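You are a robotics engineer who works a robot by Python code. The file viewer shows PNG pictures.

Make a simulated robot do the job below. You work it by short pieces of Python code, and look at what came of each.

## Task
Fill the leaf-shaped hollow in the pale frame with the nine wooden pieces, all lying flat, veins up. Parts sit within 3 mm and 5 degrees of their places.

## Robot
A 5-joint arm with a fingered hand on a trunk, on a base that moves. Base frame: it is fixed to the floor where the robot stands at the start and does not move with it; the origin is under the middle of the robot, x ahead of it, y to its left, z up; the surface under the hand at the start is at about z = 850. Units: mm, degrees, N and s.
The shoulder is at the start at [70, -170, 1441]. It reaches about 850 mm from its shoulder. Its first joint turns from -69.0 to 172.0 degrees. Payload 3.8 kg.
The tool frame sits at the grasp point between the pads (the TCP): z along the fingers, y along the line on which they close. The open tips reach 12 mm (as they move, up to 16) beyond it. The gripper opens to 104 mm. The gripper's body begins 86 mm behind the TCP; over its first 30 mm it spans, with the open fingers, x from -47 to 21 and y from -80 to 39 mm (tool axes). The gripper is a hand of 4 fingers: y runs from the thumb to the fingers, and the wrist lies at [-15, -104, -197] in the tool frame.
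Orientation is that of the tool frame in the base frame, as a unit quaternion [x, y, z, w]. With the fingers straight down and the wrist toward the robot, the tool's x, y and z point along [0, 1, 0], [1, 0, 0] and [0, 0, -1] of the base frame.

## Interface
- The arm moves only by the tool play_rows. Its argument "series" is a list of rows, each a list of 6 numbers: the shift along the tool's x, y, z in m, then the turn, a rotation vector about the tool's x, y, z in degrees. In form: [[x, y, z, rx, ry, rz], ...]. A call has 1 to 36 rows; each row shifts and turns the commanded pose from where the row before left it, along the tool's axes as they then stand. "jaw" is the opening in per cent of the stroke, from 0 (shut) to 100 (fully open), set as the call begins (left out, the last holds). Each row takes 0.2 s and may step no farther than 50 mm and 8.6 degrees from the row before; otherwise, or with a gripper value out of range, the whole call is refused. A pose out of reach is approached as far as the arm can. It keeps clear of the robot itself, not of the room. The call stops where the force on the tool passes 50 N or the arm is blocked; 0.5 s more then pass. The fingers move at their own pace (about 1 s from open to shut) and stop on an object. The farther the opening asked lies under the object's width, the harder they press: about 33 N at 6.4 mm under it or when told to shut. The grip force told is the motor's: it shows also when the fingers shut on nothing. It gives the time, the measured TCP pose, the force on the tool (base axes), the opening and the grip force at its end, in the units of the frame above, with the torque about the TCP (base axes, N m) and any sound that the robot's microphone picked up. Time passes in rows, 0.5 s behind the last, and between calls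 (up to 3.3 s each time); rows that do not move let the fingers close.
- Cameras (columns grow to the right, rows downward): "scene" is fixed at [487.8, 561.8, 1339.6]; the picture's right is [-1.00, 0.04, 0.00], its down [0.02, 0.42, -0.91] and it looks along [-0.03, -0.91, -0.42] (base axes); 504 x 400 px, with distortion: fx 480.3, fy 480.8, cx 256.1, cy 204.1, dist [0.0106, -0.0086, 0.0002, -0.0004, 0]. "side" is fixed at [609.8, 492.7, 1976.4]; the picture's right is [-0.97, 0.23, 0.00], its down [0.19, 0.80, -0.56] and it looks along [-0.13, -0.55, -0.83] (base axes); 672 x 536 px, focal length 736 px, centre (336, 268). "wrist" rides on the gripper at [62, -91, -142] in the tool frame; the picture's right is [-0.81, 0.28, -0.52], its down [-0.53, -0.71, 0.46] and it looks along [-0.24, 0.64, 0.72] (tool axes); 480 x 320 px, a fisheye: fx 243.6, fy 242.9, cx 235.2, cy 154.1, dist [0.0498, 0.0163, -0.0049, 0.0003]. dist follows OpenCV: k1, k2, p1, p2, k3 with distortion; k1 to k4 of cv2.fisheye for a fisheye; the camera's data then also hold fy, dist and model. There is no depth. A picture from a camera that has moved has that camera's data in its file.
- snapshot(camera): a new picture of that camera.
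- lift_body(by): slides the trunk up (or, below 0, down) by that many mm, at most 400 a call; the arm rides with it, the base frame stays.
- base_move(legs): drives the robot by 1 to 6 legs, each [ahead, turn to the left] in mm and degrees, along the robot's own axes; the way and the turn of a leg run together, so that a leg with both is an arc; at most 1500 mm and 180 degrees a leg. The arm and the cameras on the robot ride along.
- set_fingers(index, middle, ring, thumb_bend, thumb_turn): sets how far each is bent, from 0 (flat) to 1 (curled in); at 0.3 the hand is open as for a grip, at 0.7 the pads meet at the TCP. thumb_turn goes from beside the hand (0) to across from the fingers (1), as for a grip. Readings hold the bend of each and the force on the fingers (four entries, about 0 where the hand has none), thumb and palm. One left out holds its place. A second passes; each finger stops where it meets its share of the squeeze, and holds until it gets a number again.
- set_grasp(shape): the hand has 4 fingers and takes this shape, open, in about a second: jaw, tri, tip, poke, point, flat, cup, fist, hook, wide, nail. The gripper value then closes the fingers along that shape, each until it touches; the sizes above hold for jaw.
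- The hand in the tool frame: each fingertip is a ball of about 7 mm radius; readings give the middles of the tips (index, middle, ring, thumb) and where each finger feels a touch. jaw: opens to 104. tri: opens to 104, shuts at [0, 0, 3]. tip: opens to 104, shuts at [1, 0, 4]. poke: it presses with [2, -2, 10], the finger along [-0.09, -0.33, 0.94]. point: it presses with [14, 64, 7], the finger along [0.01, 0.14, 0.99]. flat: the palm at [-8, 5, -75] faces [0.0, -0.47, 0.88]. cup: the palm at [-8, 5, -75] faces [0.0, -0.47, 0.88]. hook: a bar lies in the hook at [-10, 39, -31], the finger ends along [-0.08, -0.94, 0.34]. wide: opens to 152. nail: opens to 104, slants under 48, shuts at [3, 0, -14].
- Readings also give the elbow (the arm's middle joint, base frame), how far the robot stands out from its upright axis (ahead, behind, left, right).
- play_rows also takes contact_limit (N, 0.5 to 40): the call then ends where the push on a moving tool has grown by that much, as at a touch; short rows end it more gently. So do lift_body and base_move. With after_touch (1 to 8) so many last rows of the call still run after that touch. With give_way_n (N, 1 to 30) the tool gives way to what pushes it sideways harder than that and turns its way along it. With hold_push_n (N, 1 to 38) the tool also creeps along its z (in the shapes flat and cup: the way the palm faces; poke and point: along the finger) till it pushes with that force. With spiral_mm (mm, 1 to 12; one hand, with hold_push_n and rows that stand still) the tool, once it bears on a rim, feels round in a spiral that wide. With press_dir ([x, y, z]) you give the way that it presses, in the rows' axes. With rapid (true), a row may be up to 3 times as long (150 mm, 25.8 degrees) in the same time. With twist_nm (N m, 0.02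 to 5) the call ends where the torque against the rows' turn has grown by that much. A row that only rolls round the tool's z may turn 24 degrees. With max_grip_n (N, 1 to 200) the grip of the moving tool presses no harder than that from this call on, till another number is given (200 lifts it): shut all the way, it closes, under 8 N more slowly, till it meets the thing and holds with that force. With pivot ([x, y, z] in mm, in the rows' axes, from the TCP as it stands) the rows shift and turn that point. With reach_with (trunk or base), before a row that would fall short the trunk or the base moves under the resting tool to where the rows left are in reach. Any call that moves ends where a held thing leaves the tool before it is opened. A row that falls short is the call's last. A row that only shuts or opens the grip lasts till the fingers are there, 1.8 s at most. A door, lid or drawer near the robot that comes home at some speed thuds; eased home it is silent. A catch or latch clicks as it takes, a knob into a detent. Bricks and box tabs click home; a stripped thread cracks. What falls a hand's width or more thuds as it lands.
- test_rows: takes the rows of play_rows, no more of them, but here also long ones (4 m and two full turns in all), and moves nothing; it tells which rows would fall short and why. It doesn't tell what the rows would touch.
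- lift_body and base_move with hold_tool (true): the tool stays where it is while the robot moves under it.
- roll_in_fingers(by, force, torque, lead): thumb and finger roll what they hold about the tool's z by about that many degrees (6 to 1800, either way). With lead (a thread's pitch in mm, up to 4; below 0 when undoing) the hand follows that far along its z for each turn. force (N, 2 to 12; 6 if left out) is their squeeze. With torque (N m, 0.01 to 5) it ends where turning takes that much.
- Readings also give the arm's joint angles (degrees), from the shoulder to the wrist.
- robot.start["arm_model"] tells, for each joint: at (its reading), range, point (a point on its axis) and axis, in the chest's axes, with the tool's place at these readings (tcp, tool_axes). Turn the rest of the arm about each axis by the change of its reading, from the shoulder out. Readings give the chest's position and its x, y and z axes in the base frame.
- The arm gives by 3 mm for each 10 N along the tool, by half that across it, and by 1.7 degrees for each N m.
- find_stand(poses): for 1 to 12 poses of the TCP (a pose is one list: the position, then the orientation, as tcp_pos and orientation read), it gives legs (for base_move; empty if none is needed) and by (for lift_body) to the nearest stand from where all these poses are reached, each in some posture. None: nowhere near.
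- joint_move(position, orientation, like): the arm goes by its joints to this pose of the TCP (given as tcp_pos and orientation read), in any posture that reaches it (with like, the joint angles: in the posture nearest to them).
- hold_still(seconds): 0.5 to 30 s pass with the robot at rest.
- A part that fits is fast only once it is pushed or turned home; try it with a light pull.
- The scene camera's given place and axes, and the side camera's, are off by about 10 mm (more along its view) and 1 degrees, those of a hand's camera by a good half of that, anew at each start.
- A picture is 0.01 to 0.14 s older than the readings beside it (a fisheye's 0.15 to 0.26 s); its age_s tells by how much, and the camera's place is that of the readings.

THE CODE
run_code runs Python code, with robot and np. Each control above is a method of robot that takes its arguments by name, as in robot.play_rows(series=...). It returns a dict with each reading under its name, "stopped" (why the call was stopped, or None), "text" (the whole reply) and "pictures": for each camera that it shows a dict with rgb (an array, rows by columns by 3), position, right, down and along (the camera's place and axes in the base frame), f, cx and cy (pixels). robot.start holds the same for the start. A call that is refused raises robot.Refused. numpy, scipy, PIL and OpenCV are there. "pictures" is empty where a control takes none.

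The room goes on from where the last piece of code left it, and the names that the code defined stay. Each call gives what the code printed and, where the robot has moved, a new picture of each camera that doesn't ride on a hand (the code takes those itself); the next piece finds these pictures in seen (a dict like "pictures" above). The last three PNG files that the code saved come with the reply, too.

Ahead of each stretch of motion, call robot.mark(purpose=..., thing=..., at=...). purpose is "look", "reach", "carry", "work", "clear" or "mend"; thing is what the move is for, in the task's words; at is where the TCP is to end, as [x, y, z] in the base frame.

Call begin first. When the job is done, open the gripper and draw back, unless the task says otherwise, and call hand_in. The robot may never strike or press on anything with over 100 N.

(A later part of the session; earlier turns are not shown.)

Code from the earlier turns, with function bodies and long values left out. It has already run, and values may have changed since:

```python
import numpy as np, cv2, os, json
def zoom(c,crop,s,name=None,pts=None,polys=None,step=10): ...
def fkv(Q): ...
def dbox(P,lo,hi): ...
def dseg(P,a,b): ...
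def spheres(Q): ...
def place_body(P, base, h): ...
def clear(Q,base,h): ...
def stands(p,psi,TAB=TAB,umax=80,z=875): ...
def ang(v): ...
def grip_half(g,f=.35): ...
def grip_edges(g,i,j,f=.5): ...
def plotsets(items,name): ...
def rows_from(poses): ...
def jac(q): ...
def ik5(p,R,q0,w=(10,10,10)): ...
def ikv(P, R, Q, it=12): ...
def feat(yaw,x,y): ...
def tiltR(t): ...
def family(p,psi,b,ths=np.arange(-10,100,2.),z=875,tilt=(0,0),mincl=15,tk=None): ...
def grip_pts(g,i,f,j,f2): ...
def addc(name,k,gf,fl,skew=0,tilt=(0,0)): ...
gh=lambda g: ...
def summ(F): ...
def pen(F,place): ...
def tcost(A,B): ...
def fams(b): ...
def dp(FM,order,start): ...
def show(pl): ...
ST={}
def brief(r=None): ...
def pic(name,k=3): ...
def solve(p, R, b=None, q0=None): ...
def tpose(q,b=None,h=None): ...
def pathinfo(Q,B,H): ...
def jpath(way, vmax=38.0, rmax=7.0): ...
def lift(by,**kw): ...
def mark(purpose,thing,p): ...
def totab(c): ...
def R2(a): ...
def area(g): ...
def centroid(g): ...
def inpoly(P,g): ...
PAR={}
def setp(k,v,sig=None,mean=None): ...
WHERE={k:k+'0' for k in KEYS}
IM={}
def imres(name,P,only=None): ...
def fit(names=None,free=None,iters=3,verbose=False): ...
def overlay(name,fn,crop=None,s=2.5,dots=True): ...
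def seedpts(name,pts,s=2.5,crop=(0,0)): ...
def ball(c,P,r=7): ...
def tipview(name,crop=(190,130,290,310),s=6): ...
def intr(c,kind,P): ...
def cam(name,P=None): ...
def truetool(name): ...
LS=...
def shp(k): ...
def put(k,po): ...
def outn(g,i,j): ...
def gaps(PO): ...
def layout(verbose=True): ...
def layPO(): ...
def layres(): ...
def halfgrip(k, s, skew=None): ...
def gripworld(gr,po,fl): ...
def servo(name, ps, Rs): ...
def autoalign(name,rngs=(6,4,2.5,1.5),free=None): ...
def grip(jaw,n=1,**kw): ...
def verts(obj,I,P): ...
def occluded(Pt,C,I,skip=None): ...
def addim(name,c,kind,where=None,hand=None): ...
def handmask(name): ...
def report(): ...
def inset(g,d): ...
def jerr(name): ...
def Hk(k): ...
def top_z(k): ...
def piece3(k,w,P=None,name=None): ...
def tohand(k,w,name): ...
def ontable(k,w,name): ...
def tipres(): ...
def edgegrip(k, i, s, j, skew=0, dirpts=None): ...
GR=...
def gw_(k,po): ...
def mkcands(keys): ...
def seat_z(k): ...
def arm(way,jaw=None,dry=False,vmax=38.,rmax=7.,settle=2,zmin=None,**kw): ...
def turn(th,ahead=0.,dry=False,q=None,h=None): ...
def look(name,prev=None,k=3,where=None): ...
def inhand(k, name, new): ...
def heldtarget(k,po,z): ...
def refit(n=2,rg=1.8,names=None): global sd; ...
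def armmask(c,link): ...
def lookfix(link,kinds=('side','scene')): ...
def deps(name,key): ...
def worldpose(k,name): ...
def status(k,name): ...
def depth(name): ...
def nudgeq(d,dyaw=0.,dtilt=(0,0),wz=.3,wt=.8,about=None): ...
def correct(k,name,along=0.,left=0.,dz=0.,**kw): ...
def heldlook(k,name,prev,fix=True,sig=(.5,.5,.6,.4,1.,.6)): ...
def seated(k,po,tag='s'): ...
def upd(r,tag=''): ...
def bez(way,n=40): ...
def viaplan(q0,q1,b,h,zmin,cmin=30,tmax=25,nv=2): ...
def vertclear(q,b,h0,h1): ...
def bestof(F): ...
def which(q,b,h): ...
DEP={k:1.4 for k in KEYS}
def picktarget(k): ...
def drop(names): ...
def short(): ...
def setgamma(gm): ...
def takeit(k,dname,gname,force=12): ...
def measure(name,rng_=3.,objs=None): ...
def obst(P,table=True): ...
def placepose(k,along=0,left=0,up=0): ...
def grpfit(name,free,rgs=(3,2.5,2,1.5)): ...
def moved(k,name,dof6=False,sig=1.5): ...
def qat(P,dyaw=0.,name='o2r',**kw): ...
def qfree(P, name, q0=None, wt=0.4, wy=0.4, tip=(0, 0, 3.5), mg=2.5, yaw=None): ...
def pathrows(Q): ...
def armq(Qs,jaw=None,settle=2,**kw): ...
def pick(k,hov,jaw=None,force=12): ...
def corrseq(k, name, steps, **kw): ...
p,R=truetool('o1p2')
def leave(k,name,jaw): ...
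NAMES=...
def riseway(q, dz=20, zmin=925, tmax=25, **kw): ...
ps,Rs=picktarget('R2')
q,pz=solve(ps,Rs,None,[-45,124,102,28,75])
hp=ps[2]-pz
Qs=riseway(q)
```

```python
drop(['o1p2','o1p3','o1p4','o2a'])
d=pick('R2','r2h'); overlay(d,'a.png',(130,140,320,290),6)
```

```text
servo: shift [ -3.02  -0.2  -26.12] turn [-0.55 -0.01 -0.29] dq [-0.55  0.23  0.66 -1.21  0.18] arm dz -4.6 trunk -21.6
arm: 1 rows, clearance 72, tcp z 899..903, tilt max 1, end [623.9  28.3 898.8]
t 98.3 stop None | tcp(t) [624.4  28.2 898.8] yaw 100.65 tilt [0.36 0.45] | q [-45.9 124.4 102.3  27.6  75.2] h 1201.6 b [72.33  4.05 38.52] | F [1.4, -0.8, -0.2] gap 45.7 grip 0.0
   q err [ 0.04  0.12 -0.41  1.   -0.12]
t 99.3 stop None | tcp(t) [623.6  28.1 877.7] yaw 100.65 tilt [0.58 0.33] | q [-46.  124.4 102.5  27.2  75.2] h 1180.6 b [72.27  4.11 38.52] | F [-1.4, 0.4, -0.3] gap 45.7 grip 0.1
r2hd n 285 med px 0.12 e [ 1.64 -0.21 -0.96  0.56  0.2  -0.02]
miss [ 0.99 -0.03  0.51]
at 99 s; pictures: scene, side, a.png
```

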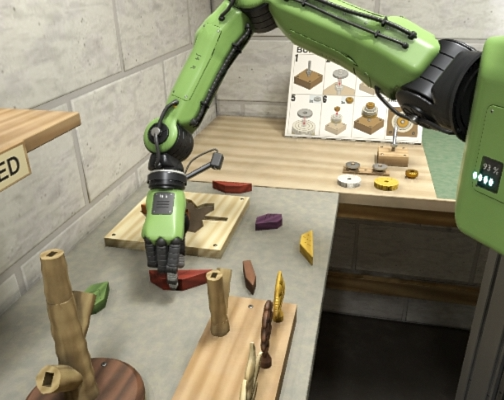

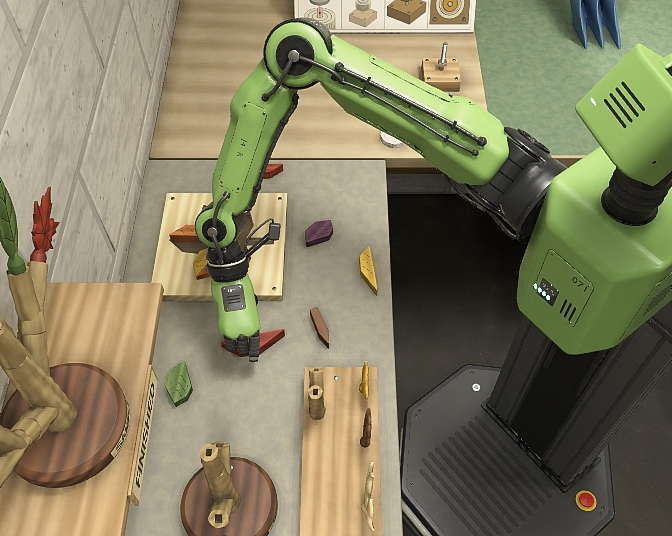

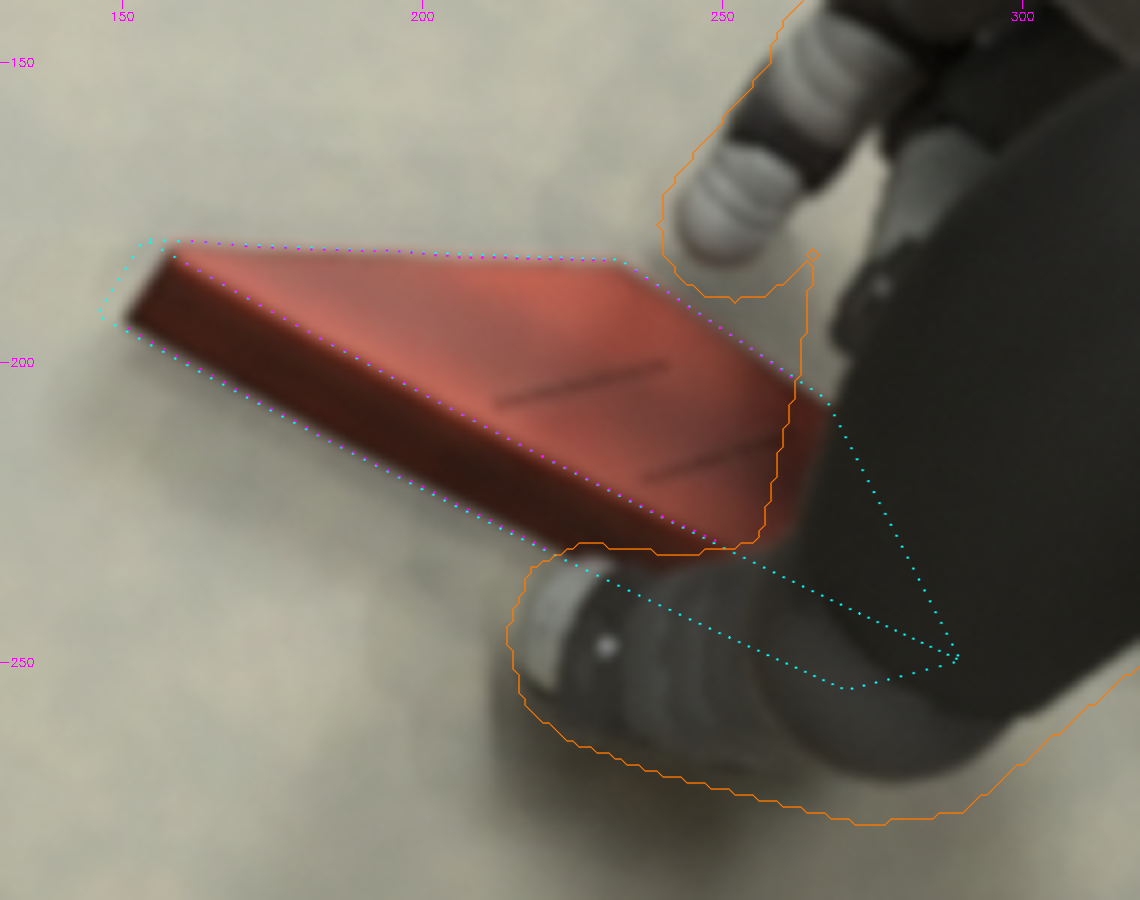

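```python
takeit('R2','r2hd','r2g')
ps,Rs=placepose('R2',-.8,.8); q,pz=solve(ps,Rs,None,[-53,108.6,61,56,70]); hp=ps[2]-pz; print(q,hp)
mark('carry',NAMES['R2'],ps)
lift(max(hp+29-ST['h'],35)); assert ST['r']['finger_gap']>20
heldlook('R2','r2c',None,sig=(1,1,1.5,.8,2,2))
ps,Rs=placepose('R2',-.8,.8); q,pz=solve(ps,Rs,None,q); hp=ps[2]-pz; print(q,hp,ST['h']-hp)
way=viaplan(ST['q'],q,ST['b'],ST['h'],928,tmax=20); Q,W,cl=arm(way,dry=True); print(W.round(0))
```

```text
t 101.2 stop None | tcp(t) [623.8  27.8 877.3] yaw 100.65 tilt [0.59 0.44] | q [-46.  124.4 102.4  27.3  75.1] h 1180.6 b [72.24  4.17 38.52] | F [-0.3, -0.1, 0.2] gap 26.3 grip 11.7
   tips [-0.4, 19.3, 3.0] [0.2, -18.3, 2.8] [10.7, 0.0, 0.0, 0.0, 10.5, 0.0] {'touch': [[0.9, 13.9, 4.4], None, None, [0.1, -14.0, 4.6]]}
in hand [ -1.87   1.22 -88.04  -2.87   0.71  -0.54] [0.11 0.12 0.12 0.15 0.22 0.13] e [ 0.93 -0.17  0.37 -0.04  0.18  0.15]
[-54.22 108.98  61.75  56.1   70.02] 1209.3063239518278
t 102.5 stop None | tcp(t) [624.8  27.6 934.8] yaw 100.65 tilt [0.47 0.44] | q [-45.9 124.3 102.3  27.6  75.2] h 1237.6 b [72.3   4.13 38.52] | F [0.3, -0.8, -1.0] gap 26.3 grip 12.5
r2c n 226 med px 0.12 e [-0.53  0.05  0.07  0.09  0.34  0.08]
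in hand [ -2.31   1.22 -88.44  -2.01   0.64  -1.08] sd [0.15 0.12 0.13 0.24 0.26 0.24]
R2 off place: along -123.13 left 196.68 turn 14.17 | underside over rim [36.7 37.3 37.5 37.6]
   wall {1: [-181.7, -189.8], 2: [-66.0, -75.2]} neighbours {('O1', 'R2'): [184.7, 212.0], ('R2', 'Y1'): [-211.2, -226.3]}
[-54.21 109.35  61.1   57.4   70.34] 1204.3847385212457 33.2152614787542
  via: clear 55 z 923..943 tilt 4 length 243 (direct 233) rows 9
arm: 9 rows, clearance 55, tcp z 923..943, tilt max 4, end [ 741.5 -172.3  923.3]
[[ 624.   28.  935.]
 [ 631.   20.  932.]
 [ 645.    2.  928.]
 [ 668.  -24.  930.]
 [ 690.  -50.  935.]
 [ 710.  -78.  941.]
 [ 726. -109.  943.]
 [ 737. -141.  937.]
 [ 741. -162.  928.]
 [ 742. -172.  923.]]
at 102 s; pictures: scene, side
```

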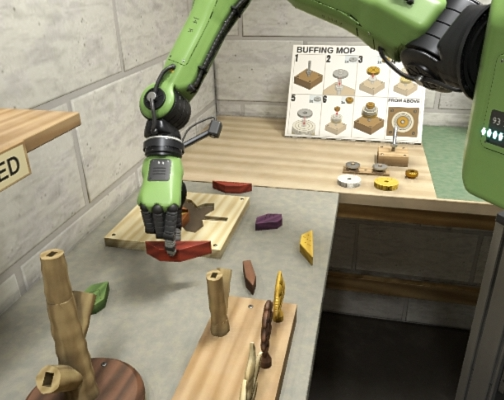

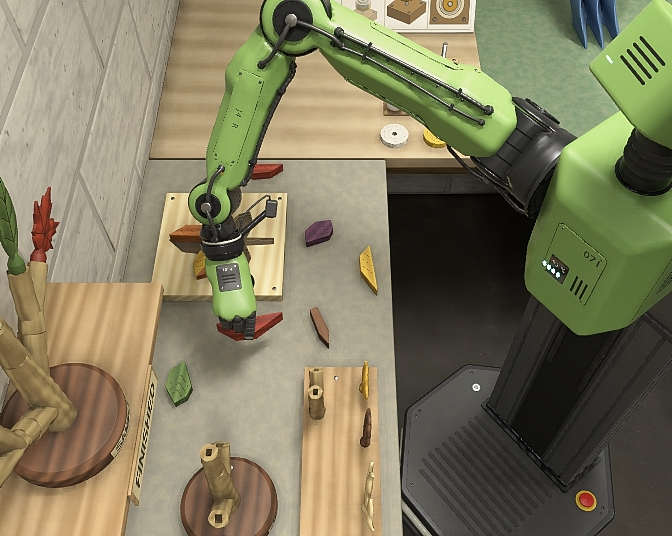

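```python
def apex(k,po):
    # room between the piece's outer point and the wall on the other side of the lobe's apex
    Lf=PAR['leaf'].reshape(-1,2); s=LS[k]; i=s[3]; o=(2*i-s[2])%23; a,b_=Lf[i],Lf[o]; e=(b_-a)/np.linalg.norm(b_-a); n=np.array([e[1],-e[0]]); n*=np.sign(n@(a-Lf[s[1]])); return (a-put(k,po)[3])@n
_status=status
def status(k,name):
    po=_status(k,name)
    if k not in 'GPS': print('   apex %.1f'%apex(k,po))
    return po
arm(way,zmin=915); heldlook('R2','r2p1',None)
fs=[moved(k,'r2p1',sig=.7) for k in('O1','Y1','O2')]; grpfit('r2p1',fs+['po_'+WHERE['R2']],(2,1.5))
for k in('O1','Y1','O2','R2'): status(k,'r2p1')
overlay('r2p1','a.png'); overlay('r2p1_side','b.png',(160,190,290,290),8); overlay('r2p1_scene','c.png',(125,170,215,245),12)
```

```text
arm: 9 rows, clearance 55, tcp z 923..943, tilt max 4, end [ 741.5 -172.3  923.3]
t 105.0 stop None | tcp(t) [ 743.  -174.2  923.3] yaw 86.71 tilt [0.51 1.08] | q [-54.1 109.3  60.9  57.7  70.1] h 1237.6 b [72.34  4.1  38.52] | F [0.0, 0.2, -0.5] gap 26.3 grip 12.4
   q err [ 0.11 -0.05 -0.2   0.3  -0.24]
r2p1 n 571 med px 0.21 e [-1.04  1.3   0.41 -0.21 -0.08  0.25]
in hand [ -2.38   1.22 -88.4   -2.06   0.59  -1.1 ] sd [0.11 0.14 0.18 0.18 0.36 0.31]
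R2 off place: along 0.29 left 1.15 turn 0.46 | underside over rim [26.  26.1 26.3 26.4]
   wall {1: [-0.3, -0.5], 2: [-0.4, -0.5]} neighbours {('O1', 'R2'): [2.2, 2.6], ('R2', 'Y1'): [2.3, 1.5]}
   apex 2.5
O1 off place: along 0.72 left -0.76 turn 0.50 | underside over rim [-7.2 -7.2 -7.2 -7.2]
   wall {1: [0.1, 0.4], 2: [-0.3, 0.1]} neighbours {}
   apex 2.1
Y1 off place: along 0.99 left 0.03 turn -0.59 | underside over rim [-7.2 -7.2 -7.2 -7.2]
   wall {1: [0.5, 0.4], 2: [0.0, -0.3]} neighbours {('Y1', 'O2'): [0.0, 1.2]}
   apex 0.7
O2 off place: along 0.92 left -0.62 turn 0.06 | underside over rim [-7.2 -7.2 -7.2 -7.2]
   wall {1: [1.3, 1.1], 2: [0.5, 0.9]} neighbours {('Y1', 'O2'): [0.0, 1.2]}
   apex 2.0
R2 off place: along 0.14 left 0.58 turn 0.33 | underside over rim [25.6 25.8 25.9 25.9]
   wall {1: [0.2, 0.1], 2: [0.2, 0.1]} neighbours {('O1', 'R2'): [2.9, 2.7], ('R2', 'Y1'): [2.3, 1.4]}
   apex 2.1
at 105 s; pictures: scene, side, a.png, b.png, c.png
```

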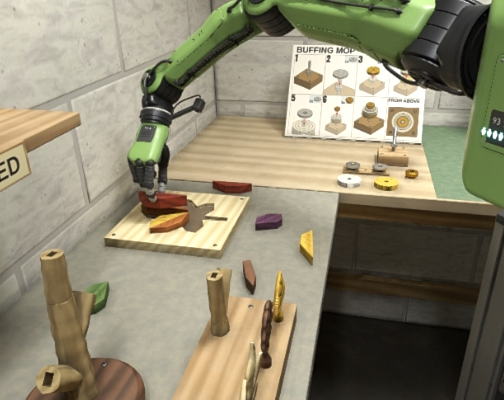

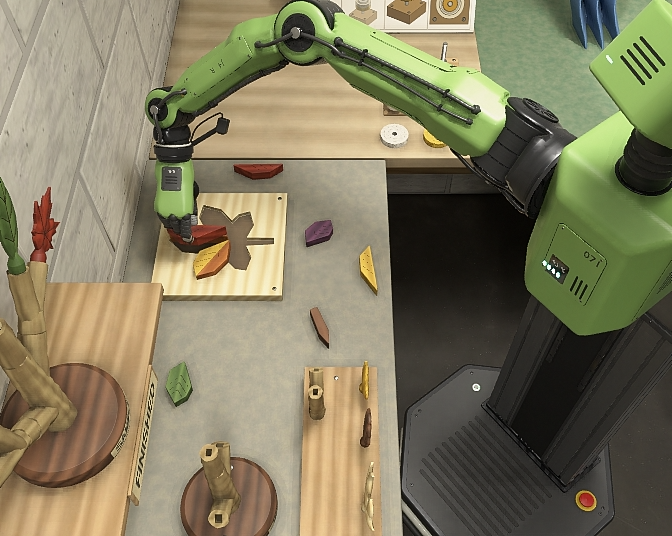

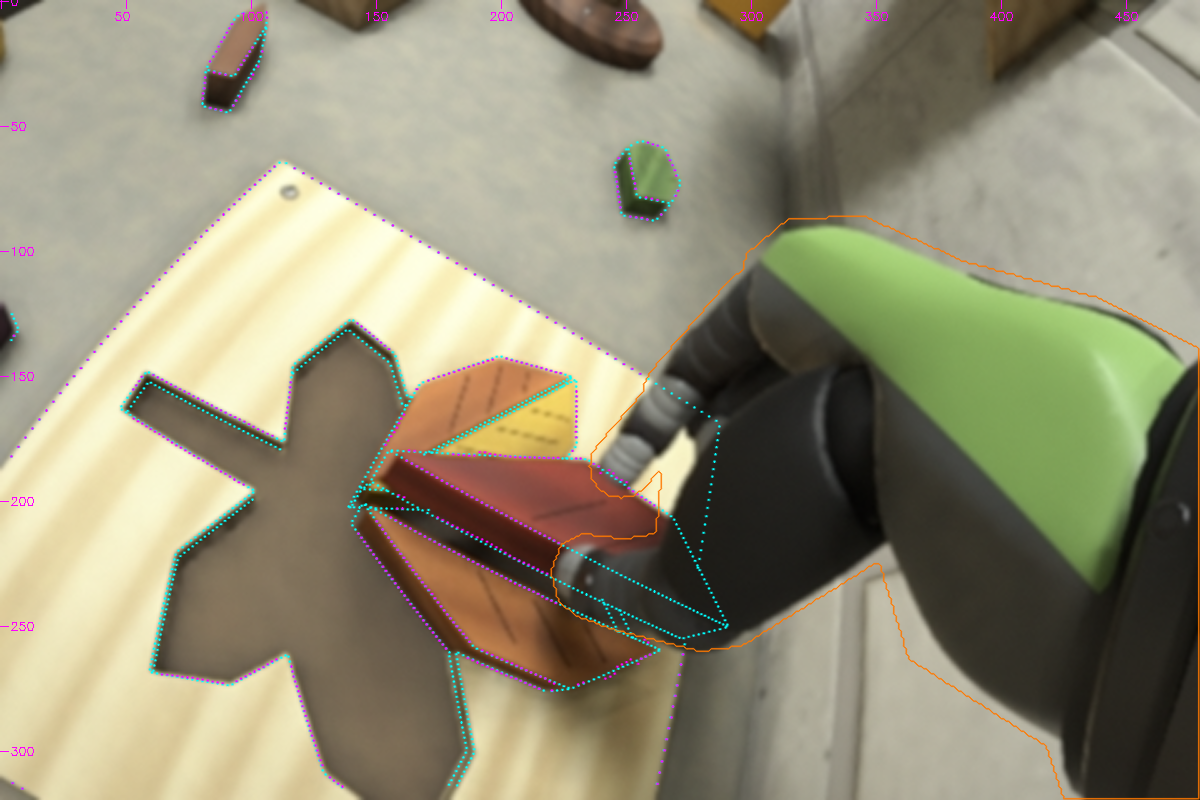

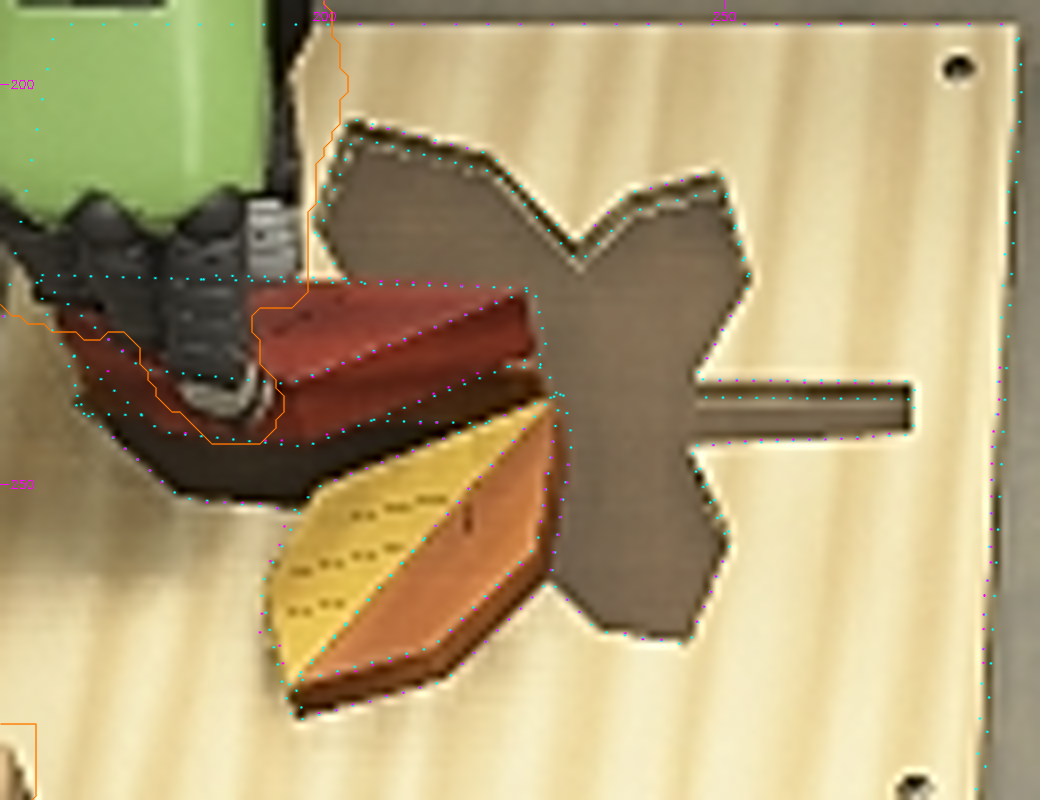

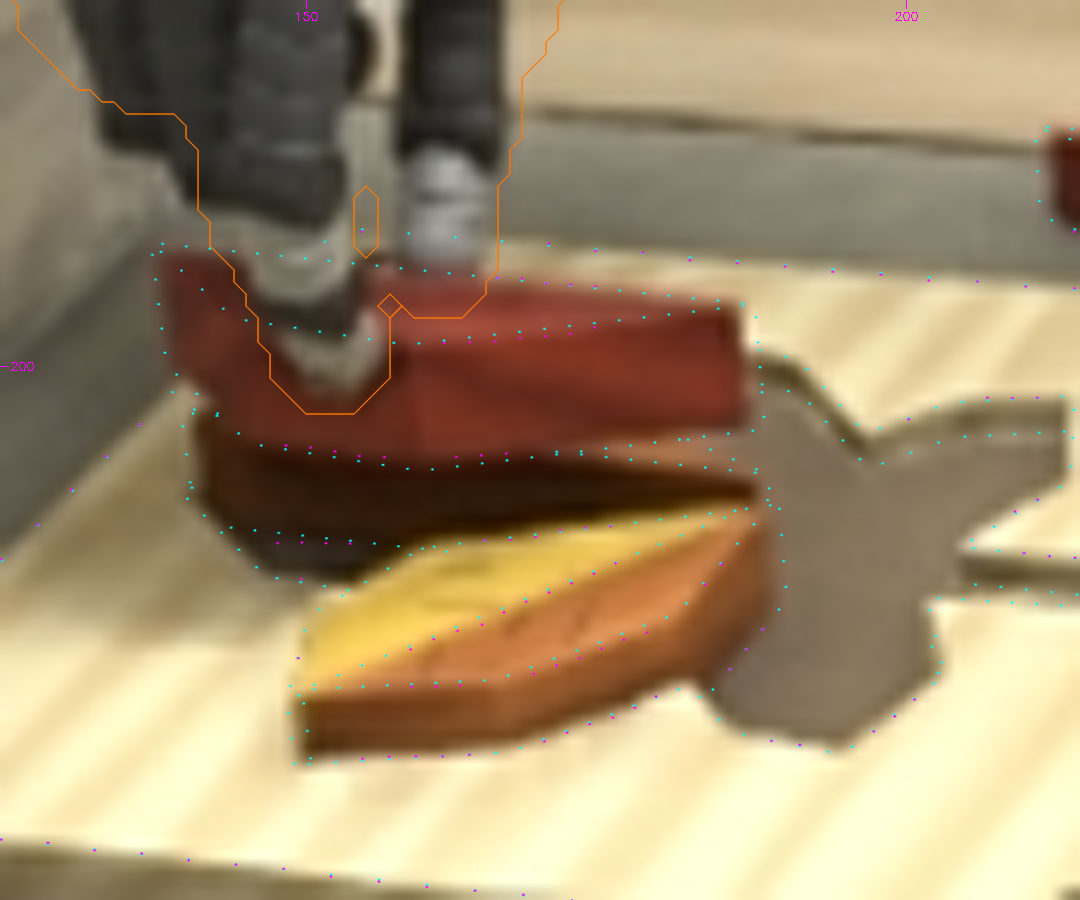

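```python
po,zb=worldpose('R2','r2p1'); lift(-(zb.mean()-3.2),contact_limit=3)
def placelook(k,name,nb,**kw):
    heldlook(k,name,None,**kw); fs=[moved(j,name,sig=.7) for j in nb]; grpfit(name,fs+['po_'+WHERE[k]],(2,1.5)); print('--')
    for j in list(nb)+[k]: status(j,name)
placelook('R2','r2p2',('O1','Y1')); overlay('r2p2','a.png',(130,150,320,300),6)
```

```text
t 107.1 stop None | tcp(t) [ 741.1 -172.4  900.6] yaw 86.71 tilt [0.61 0.95] | q [-54.2 109.3  61.2  57.3  70.1] h 1215.6 b [72.35  4.05 38.53] | F [0.7, 0.8, -1.0] gap 24.7 grip 11.5
r2p2 n 599 med px 0.10 e [ 0.77  0.41  0.17  0.1  -0.12  0.05]
in hand [ -2.23   1.04 -87.99  -2.16   0.66  -0.85] sd [0.12 0.14 0.2  0.2  0.47 0.36]
R2 off place: along 0.58 left 1.10 turn 0.65 | underside over rim [3.5 3.6 3.6 3.5]
   wall {1: [-0.3, -0.6], 2: [-0.5, -0.8]} neighbours {('O1', 'R2'): [3.1, 3.5], ('R2', 'Y1'): [2.4, 1.2]}
   apex 2.4
--
O1 off place: along 0.60 left -0.76 turn 0.49 | underside over rim [-7.2 -7.2 -7.2 -7.2]
   wall {1: [0.1, 0.4], 2: [-0.2, 0.2]} neighbours {}
   apex 2.2
Y1 off place: along 1.12 left 0.08 turn -0.54 | underside over rim [-7.2 -7.2 -7.2 -7.2]
   wall {1: [0.5, 0.4], 2: [-0.0, -0.3]} neighbours {('Y1', 'O2'): [0.0, 1.1]}
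   apex 0.5
R2 off place: along 0.57 left 1.09 turn 0.65 | underside over rim [3.5 3.6 3.6 3.5]
   wall {1: [-0.3, -0.6], 2: [-0.5, -0.8]} neighbours {('O1', 'R2'): [3.1, 3.5], ('R2', 'Y1'): [2.5, 1.3]}
   apex 2.4
at 107 s; pictures: scene, side, a.png
```

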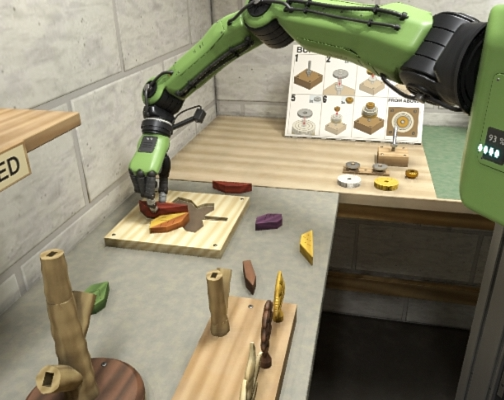

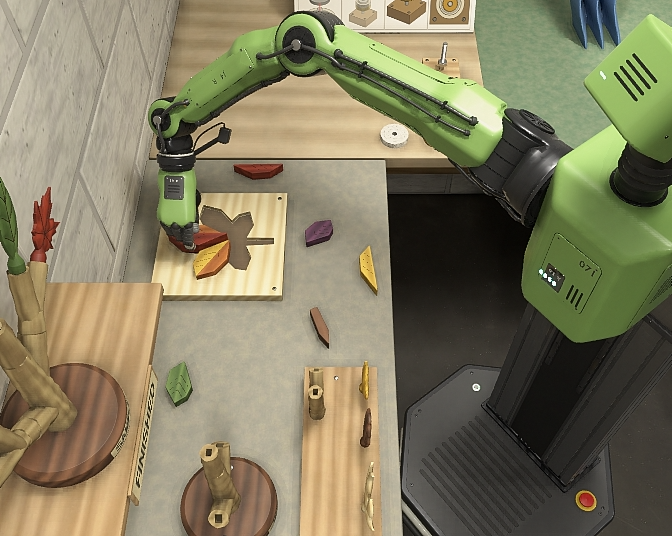

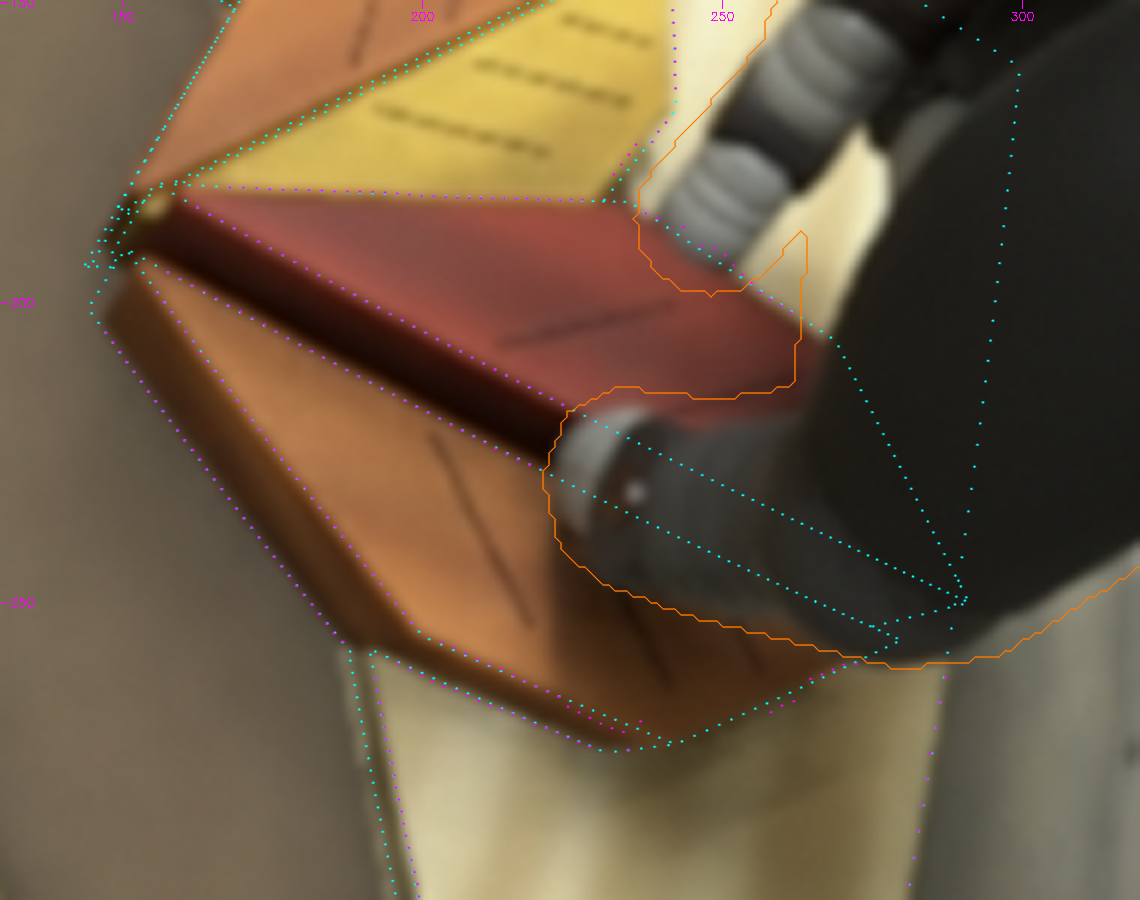

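```python
armq(corrseq('R2','r2p2',[(-.8,-.7,-.5),(-.8,-.7,-2.2)]),contact_limit=3); placelook('R2','r2p3',('O1','Y1'))
```

```text
nudge [-1.29 -1.83 -0.5 ] [ 0.3   0.41 -0.64] dq [ 0.09 -0.41 -0.13  0.23  0.44]
nudge [-1.35 -1.8  -2.2 ] [ 0.15  0.21 -0.64] dq [-0.   -0.44  0.12 -0.26  0.25]
armq: 4 rows, clearance 57
t 108.0 stop stopped in row 2: the force on the tool changed by as much as was asked; the commanded pose now lies on the row's line, as far along as the tool got | tcp(t) [ 743.2 -173.4  901.7] yaw 86.71 tilt [0.32 1.34] | q [-53.9 109.3  60.5  58.4  70.6] h 1215.6 b [72.34  4.07 38.53] | F [0.5, 0.5, 5.4] gap 16.1 grip 5.1
   mean force None touch [[0.7, 6.0, 5.6], None, None, [-4.9, -8.3, 8.6]]
r2p3 n 485 med px 0.13 e [-1.15  0.35  0.95  0.07 -0.07 -0.04]
in hand [ -2.42   1.39 -87.83  -1.45   1.29  -0.  ] sd [0.16 0.37 0.29 0.23 0.73 0.41]
R2 off place: along -0.28 left 1.14 turn 0.69 | underside over rim [7.4 6.8 6.1 5. ]
   wall {1: [-0.2, -0.6], 2: [-0.0, -0.3]} neighbours {('O1', 'R2'): [3.1, 3.6], ('R2', 'Y1'): [2.0, 0.8]}
   apex 3.0
--
O1 off place: along 0.21 left -0.19 turn 1.07 | underside over rim [-7.2 -7.2 -7.2 -7.2]
   wall {1: [0.6, 1.2], 2: [0.6, 1.3]} neighbours {}
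   apex 1.7
Y1 off place: along 1.04 left 0.10 turn -0.65 | underside over rim [-7.2 -7.2 -7.2 -7.2]
   wall {1: [0.5, 0.4], 2: [0.0, -0.3]} neighbours {('Y1', 'O2'): [-0.1, 1.2]}
   apex 0.6
R2 off place: along -0.34 left 1.03 turn 0.72 | underside over rim [7.6 6.9 6.1 5.1]
   wall {1: [-0.1, -0.5], 2: [0.1, -0.2]} neighbours {('O1', 'R2'): [3.0, 2.4], ('R2', 'Y1'): [2.2, 0.8]}
   apex 3.0
at 108 s; pictures: scene, side
```

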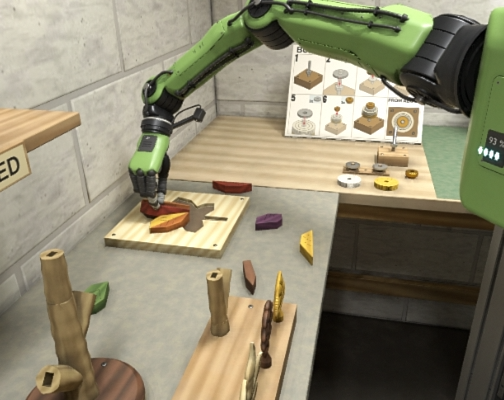

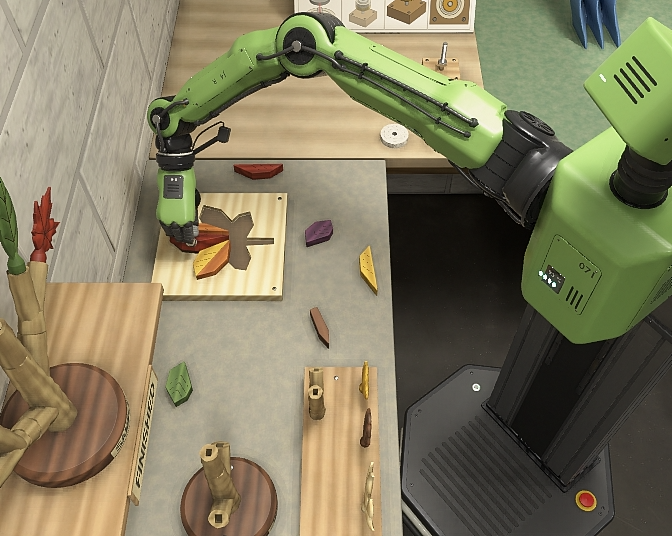

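```python
print(ST['r']['text'])
zoom(IM['r2p3']['c'],(130,150,320,300),6,'a.png'); zoom(IM['r2p3_side']['c'],(160,200,250,290),11,'b.png'); zoom(IM['r2p3_scene']['c'],(125,180,215,245),12,'c.png');
```

```text
clock: 108.0
tcp_pos: [678.0, -350.4, 901.7]
orientation: [0.152, 0.988, -0.001, -0.012]
contact_force: [0.5, 0.5, 5.4]
torque: [0.0, -0.01, 0.01]
finger_gap: 16.1
grasp_force: 5.1
shape: tip
bend: [0.68, 0.98, 1.0, 0.65, 1.0]
finger forces: [1.4, 0.0, 0.0, 0.0, 3.4, 0.1]
fingertips: [[2.1, 11.5, 3.1], [-7.5, -3.3, -55.1], [-24.6, -4.9, -63.5], [-0.3, -8.1, 0.8]]
touch: [[0.7, 6.0, 5.6], -, -, [-4.9, -8.3, 8.6]]
joint angles: [-53.9, 109.3, 0.0, 60.5, 0.0, 58.4, 70.6]
elbow: [436.3, -388.5, 1257.6]
joints allow a turn about the tool's z of: [0.0, 0.0]
trunk travel left (down, up): [-668.0, 272.0]
robot x, y, heading: [69.6, -10.1, 24.1]
stands out: [472.0, 272.0, 309.0, 705.0]
chest position: [71.0, -13.3, 1212.9]
chest axes: [[0.9112, 0.4121, 0.0001], [-0.4121, 0.9112, -0.0002], [-0.0002, 0.0001, 1.0]]
stopped in row 2: the force on the tool changed by as much as was asked; the commanded pose now lies on the row's line, as far along as the tool got
at 108 s; pictures: a.png, b.png, c.png
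```

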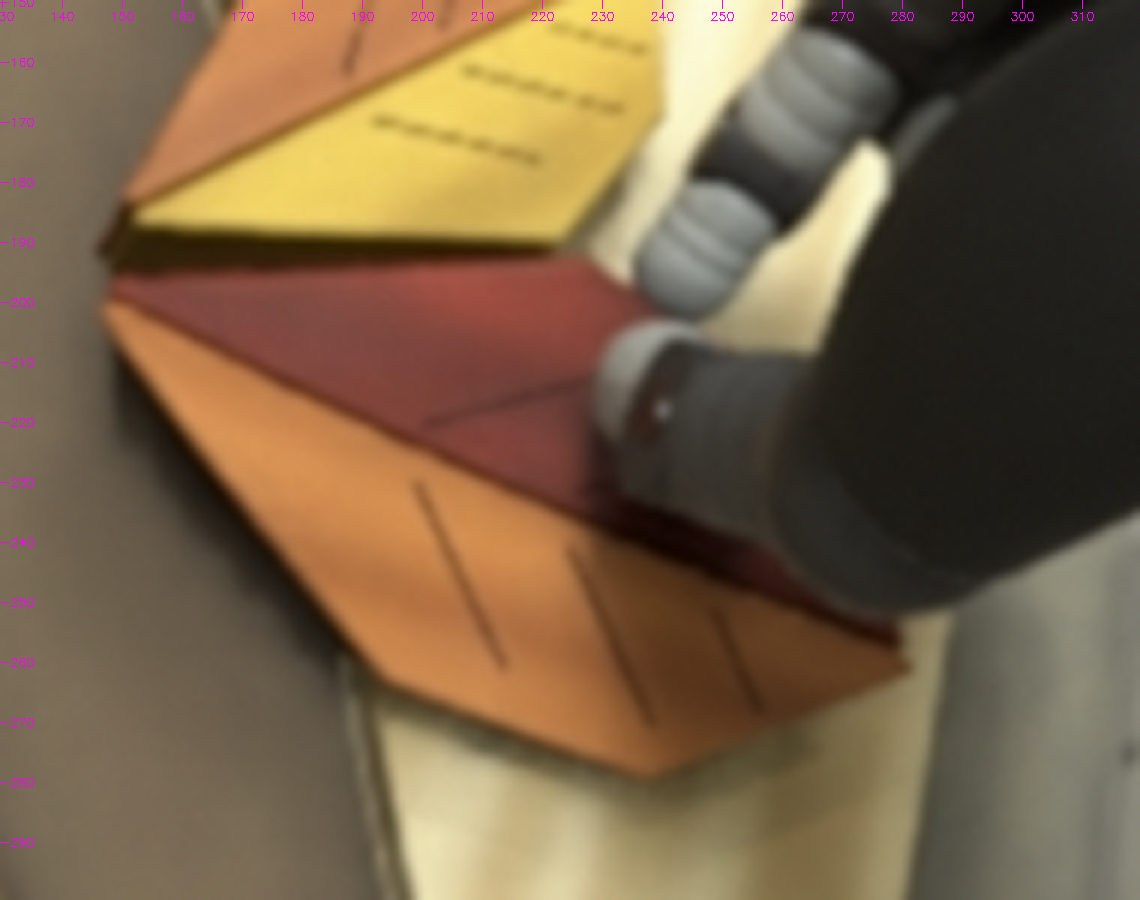

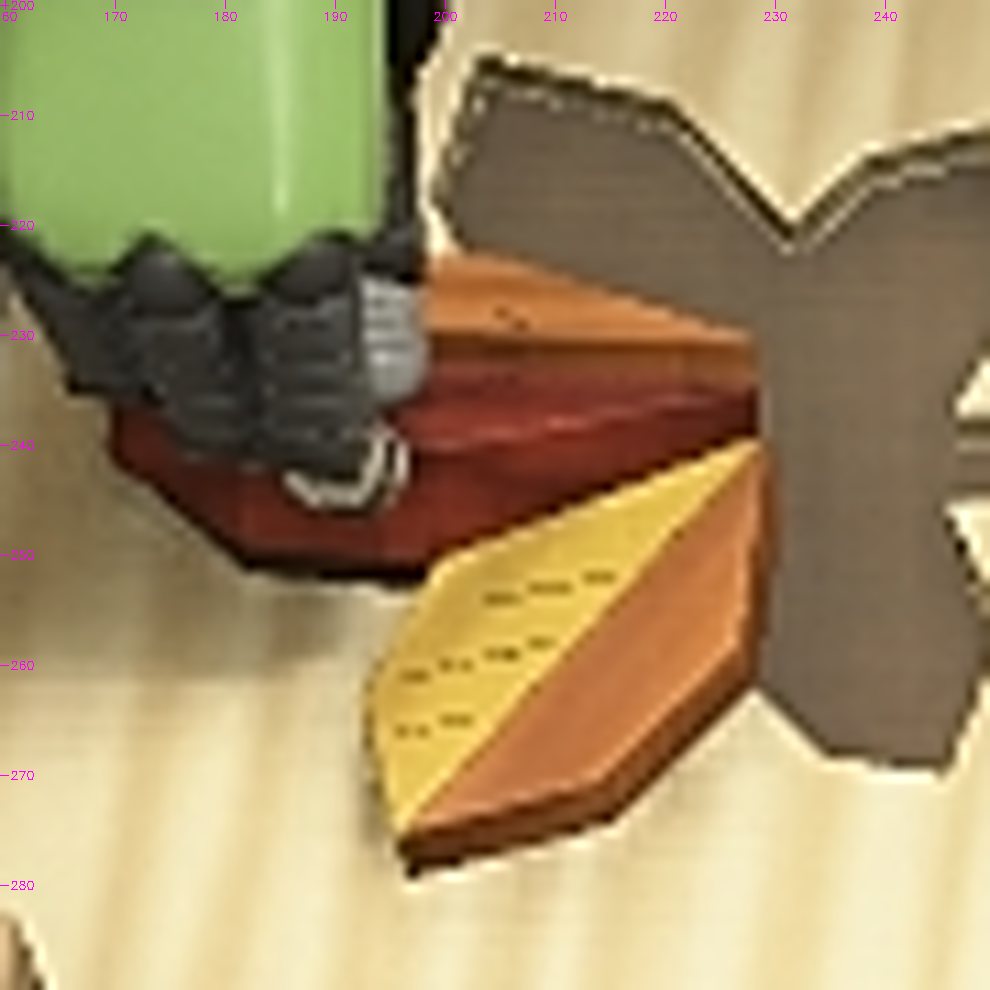

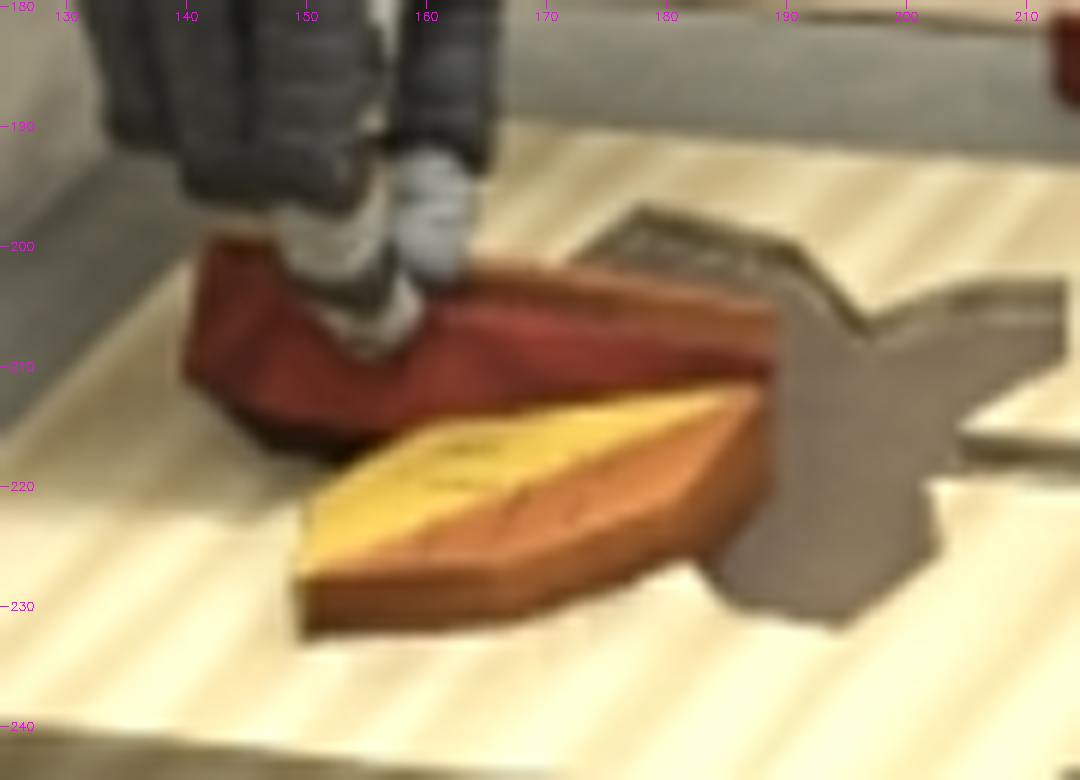

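```python
def loose(k,name,po6,sig=(3,3,2,4,10,4)):
    w=f'{k}_{name}_s'; setp('po_'+w,po6,sig); WHERE[k]=w
    for n in IM:
        if n==name or IM[n].get('link')==name: IM[n]['where'][k]=w
    return 'po_'+w
PO=layPO()
fs=[loose('R2','r2p3',[PO['R2'][0],PO['R2'][1]-4,PO['R2'][2],3.5,13,0]),loose('O1','r2p3',[PO['O1'][0],PO['O1'][1]-4,PO['O1'][2],2.5,12,0])]
seedpts('r2p3',[('R2',1,(590,259)),('O1',1,(385,686)),('O1',2,(655,778)),('O1',3,(916,668))],s=6,crop=(130,150))
seedpts('r2p3_scene',[('R2',1,(435,342)),('R2',2,(262,300)),('R2',3,(205,238))],s=12,crop=(125,180))
fit(['r2p3','r2p3_scene'],fs,iters=5); print([PAR[f] for f in fs])
s_=grpfit('r2p3',fs,(4,3,3,2.5,2,1.5)); print([PAR[f] for f in fs],[s_[f] for f in fs])
def corners(k,name):
    t,b_=piece3(k,IM[name]['where'][k],None,name); po=layPO()[k]; g=put(k,po); zr=PAR['zt'][0]+PAR['Hf'][0]
    print(k,'top (along,left,z)',np.c_[(t[:,:2]-g)@R2(po[2]),t[:,2]-zr].round(1).tolist(),'\n   bottom',np.c_[(b_[:,:2]-g)@R2(po[2]),b_[:,2]-zr].round(1).tolist())
corners('R2','r2p3'); corners('O1','r2p3')
overlay('r2p3','a.png',(130,150,320,300),6); overlay('r2p3_side','b.png',(160,200,250,290),11); overlay('r2p3_scene','c.png',(125,180,215,245),12)
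```

```text
[array([ 740.28, -181.13,   -2.71,    5.11,   10.7 ,   -3.19]), array([ 739.22, -204.4 ,   -0.85,    2.82,   13.76,   -2.41])]
[array([ 738.97, -182.72,    0.03,    5.48,   20.73,   -5.72]), array([ 738.5 , -204.82,    0.02,    4.15,   22.82,   -4.14])] [array([0.33, 0.22, 0.24, 0.24, 1.1 , 0.57]), array([0.4 , 0.07, 0.23, 0.35, 1.01, 0.58])]
R2 top (along,left,z) [[-1.0, -6.6, 12.4], [-2.2, -8.5, 27.4], [-2.3, -8.4, 29.5], [-1.6, -6.7, 23.1]] 
   bottom [[1.0, 1.9, -9.8], [-0.1, -0.1, 5.3], [-0.2, 0.1, 7.4], [0.5, 1.7, 1.0]]
O1 top (along,left,z) [[-1.5, -8.2, 19.1], [-0.7, -5.8, 13.0], [-0.8, -5.4, 15.4], [-1.7, -7.0, 27.0]] 
   bottom [[-0.2, 0.5, -1.5], [0.6, 3.0, -7.6], [0.5, 3.3, -5.2], [-0.5, 1.7, 6.3]]
at 108 s; pictures: a.png, b.png, c.png
```

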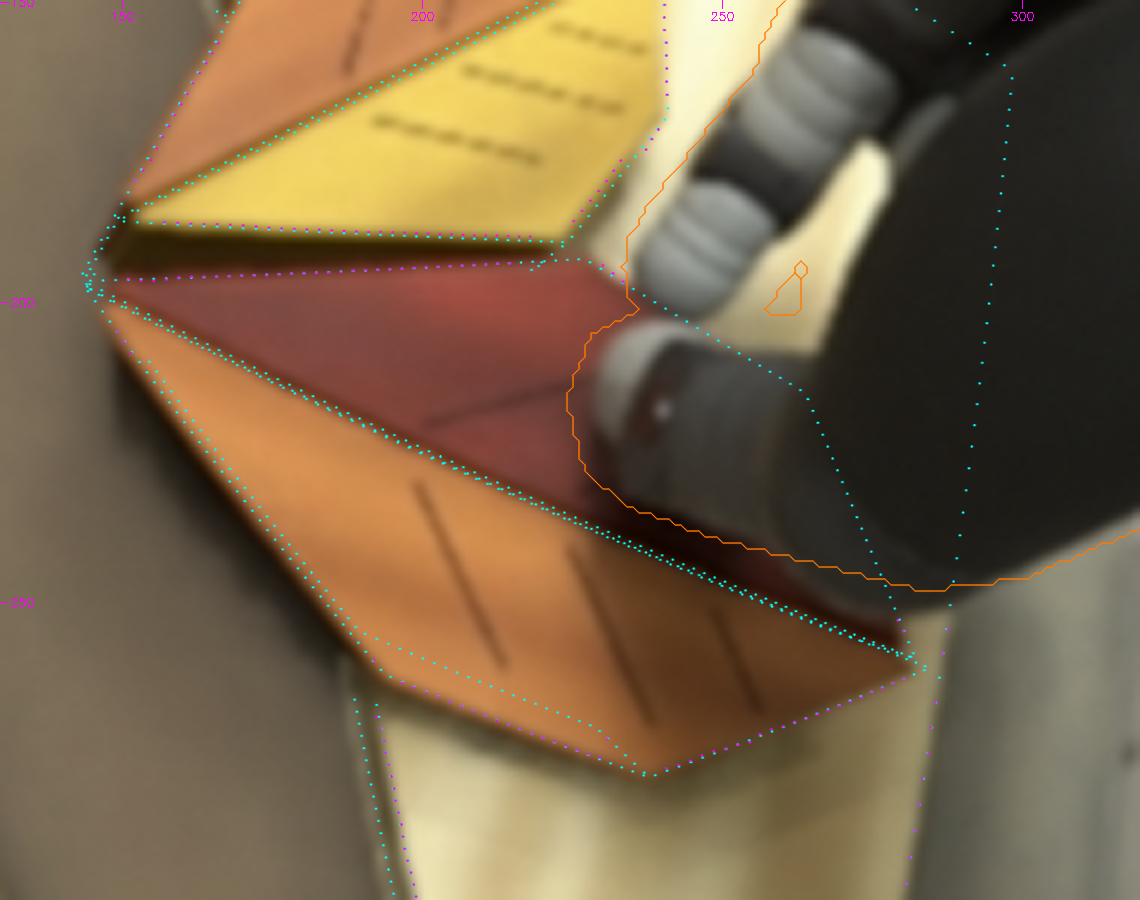

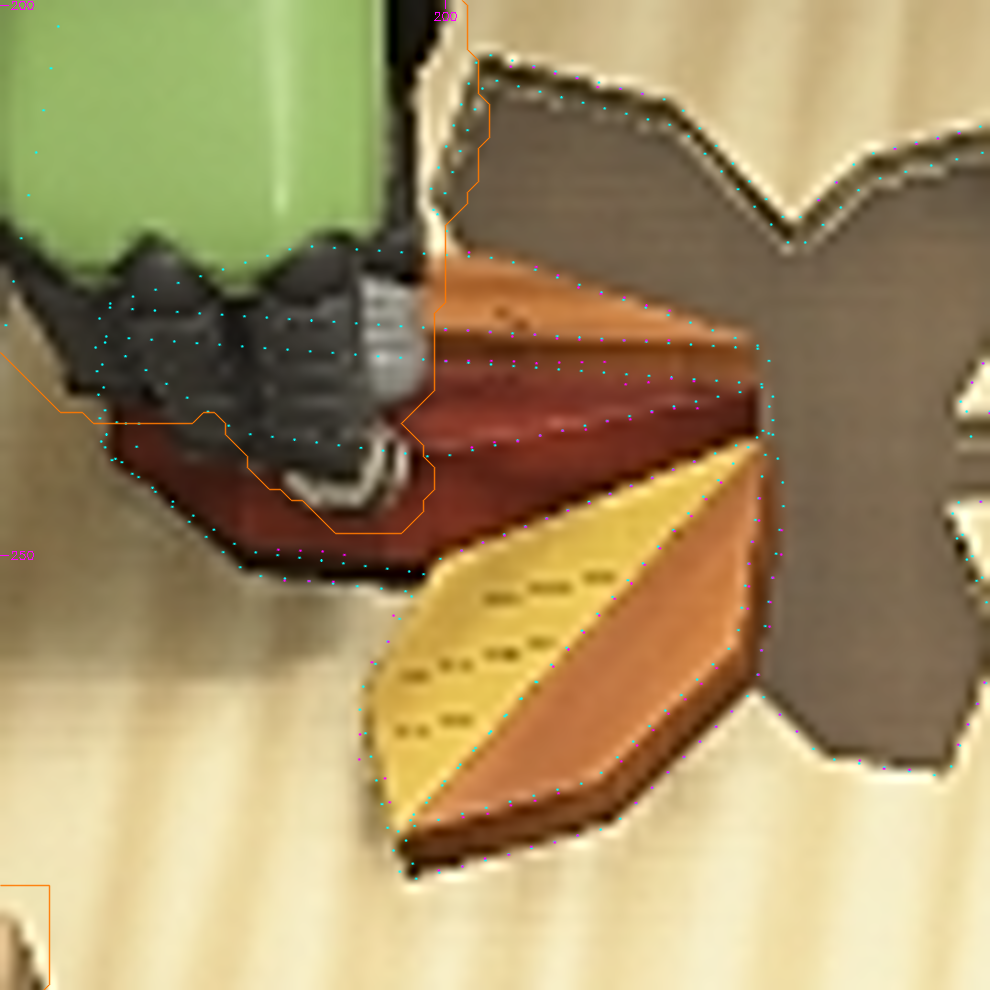

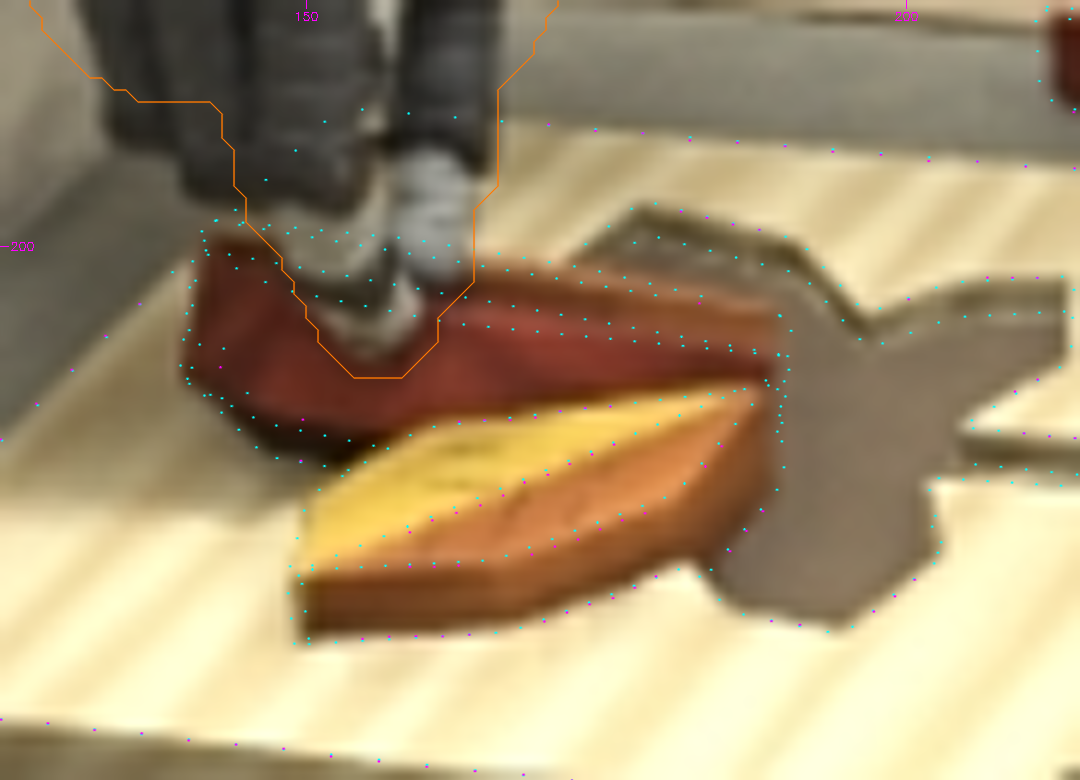

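```python
p,R=truetool('r2p3'); mark('mend',NAMES['R2'],p+[0,0,12])
lift(12,contact_limit=15); print(ST['r']['fingertips'],ST['r'].get('touch'))
look('r2m1'); lookfix('r2m1')
zoom(IM['r2m1']['c'],(110,150,320,310),5.5,'a.png'); zoom(IM['r2m1_side']['c'],(160,200,250,290),11,'b.png'); zoom(IM['r2m1_scene']['c'],(125,180,215,245),12,'c.png');
```

```text
t 109.0 stop the held thing left the tool; the commanded pose is now the measured one | tcp(t) [ 741.  -173.6  904.2] yaw 86.01 tilt [0.12 1.49] | q [-54.  108.9  61.   57.7  70.6] h 1218.6 b [72.35  4.13 38.53] | F [0.7, 2.4, 0.8] gap 12.9 grip 5.2
[[0.9, 10.8, 2.9], [-7.9, -2.0, -52.8], [-25.1, -5.4, -61.1], [0.4, -7.5, 1.7]] [[0.7, 4.8, 5.5], None, None, None]
at 109 s; pictures: scene, side, a.png, b.png, c.png
```

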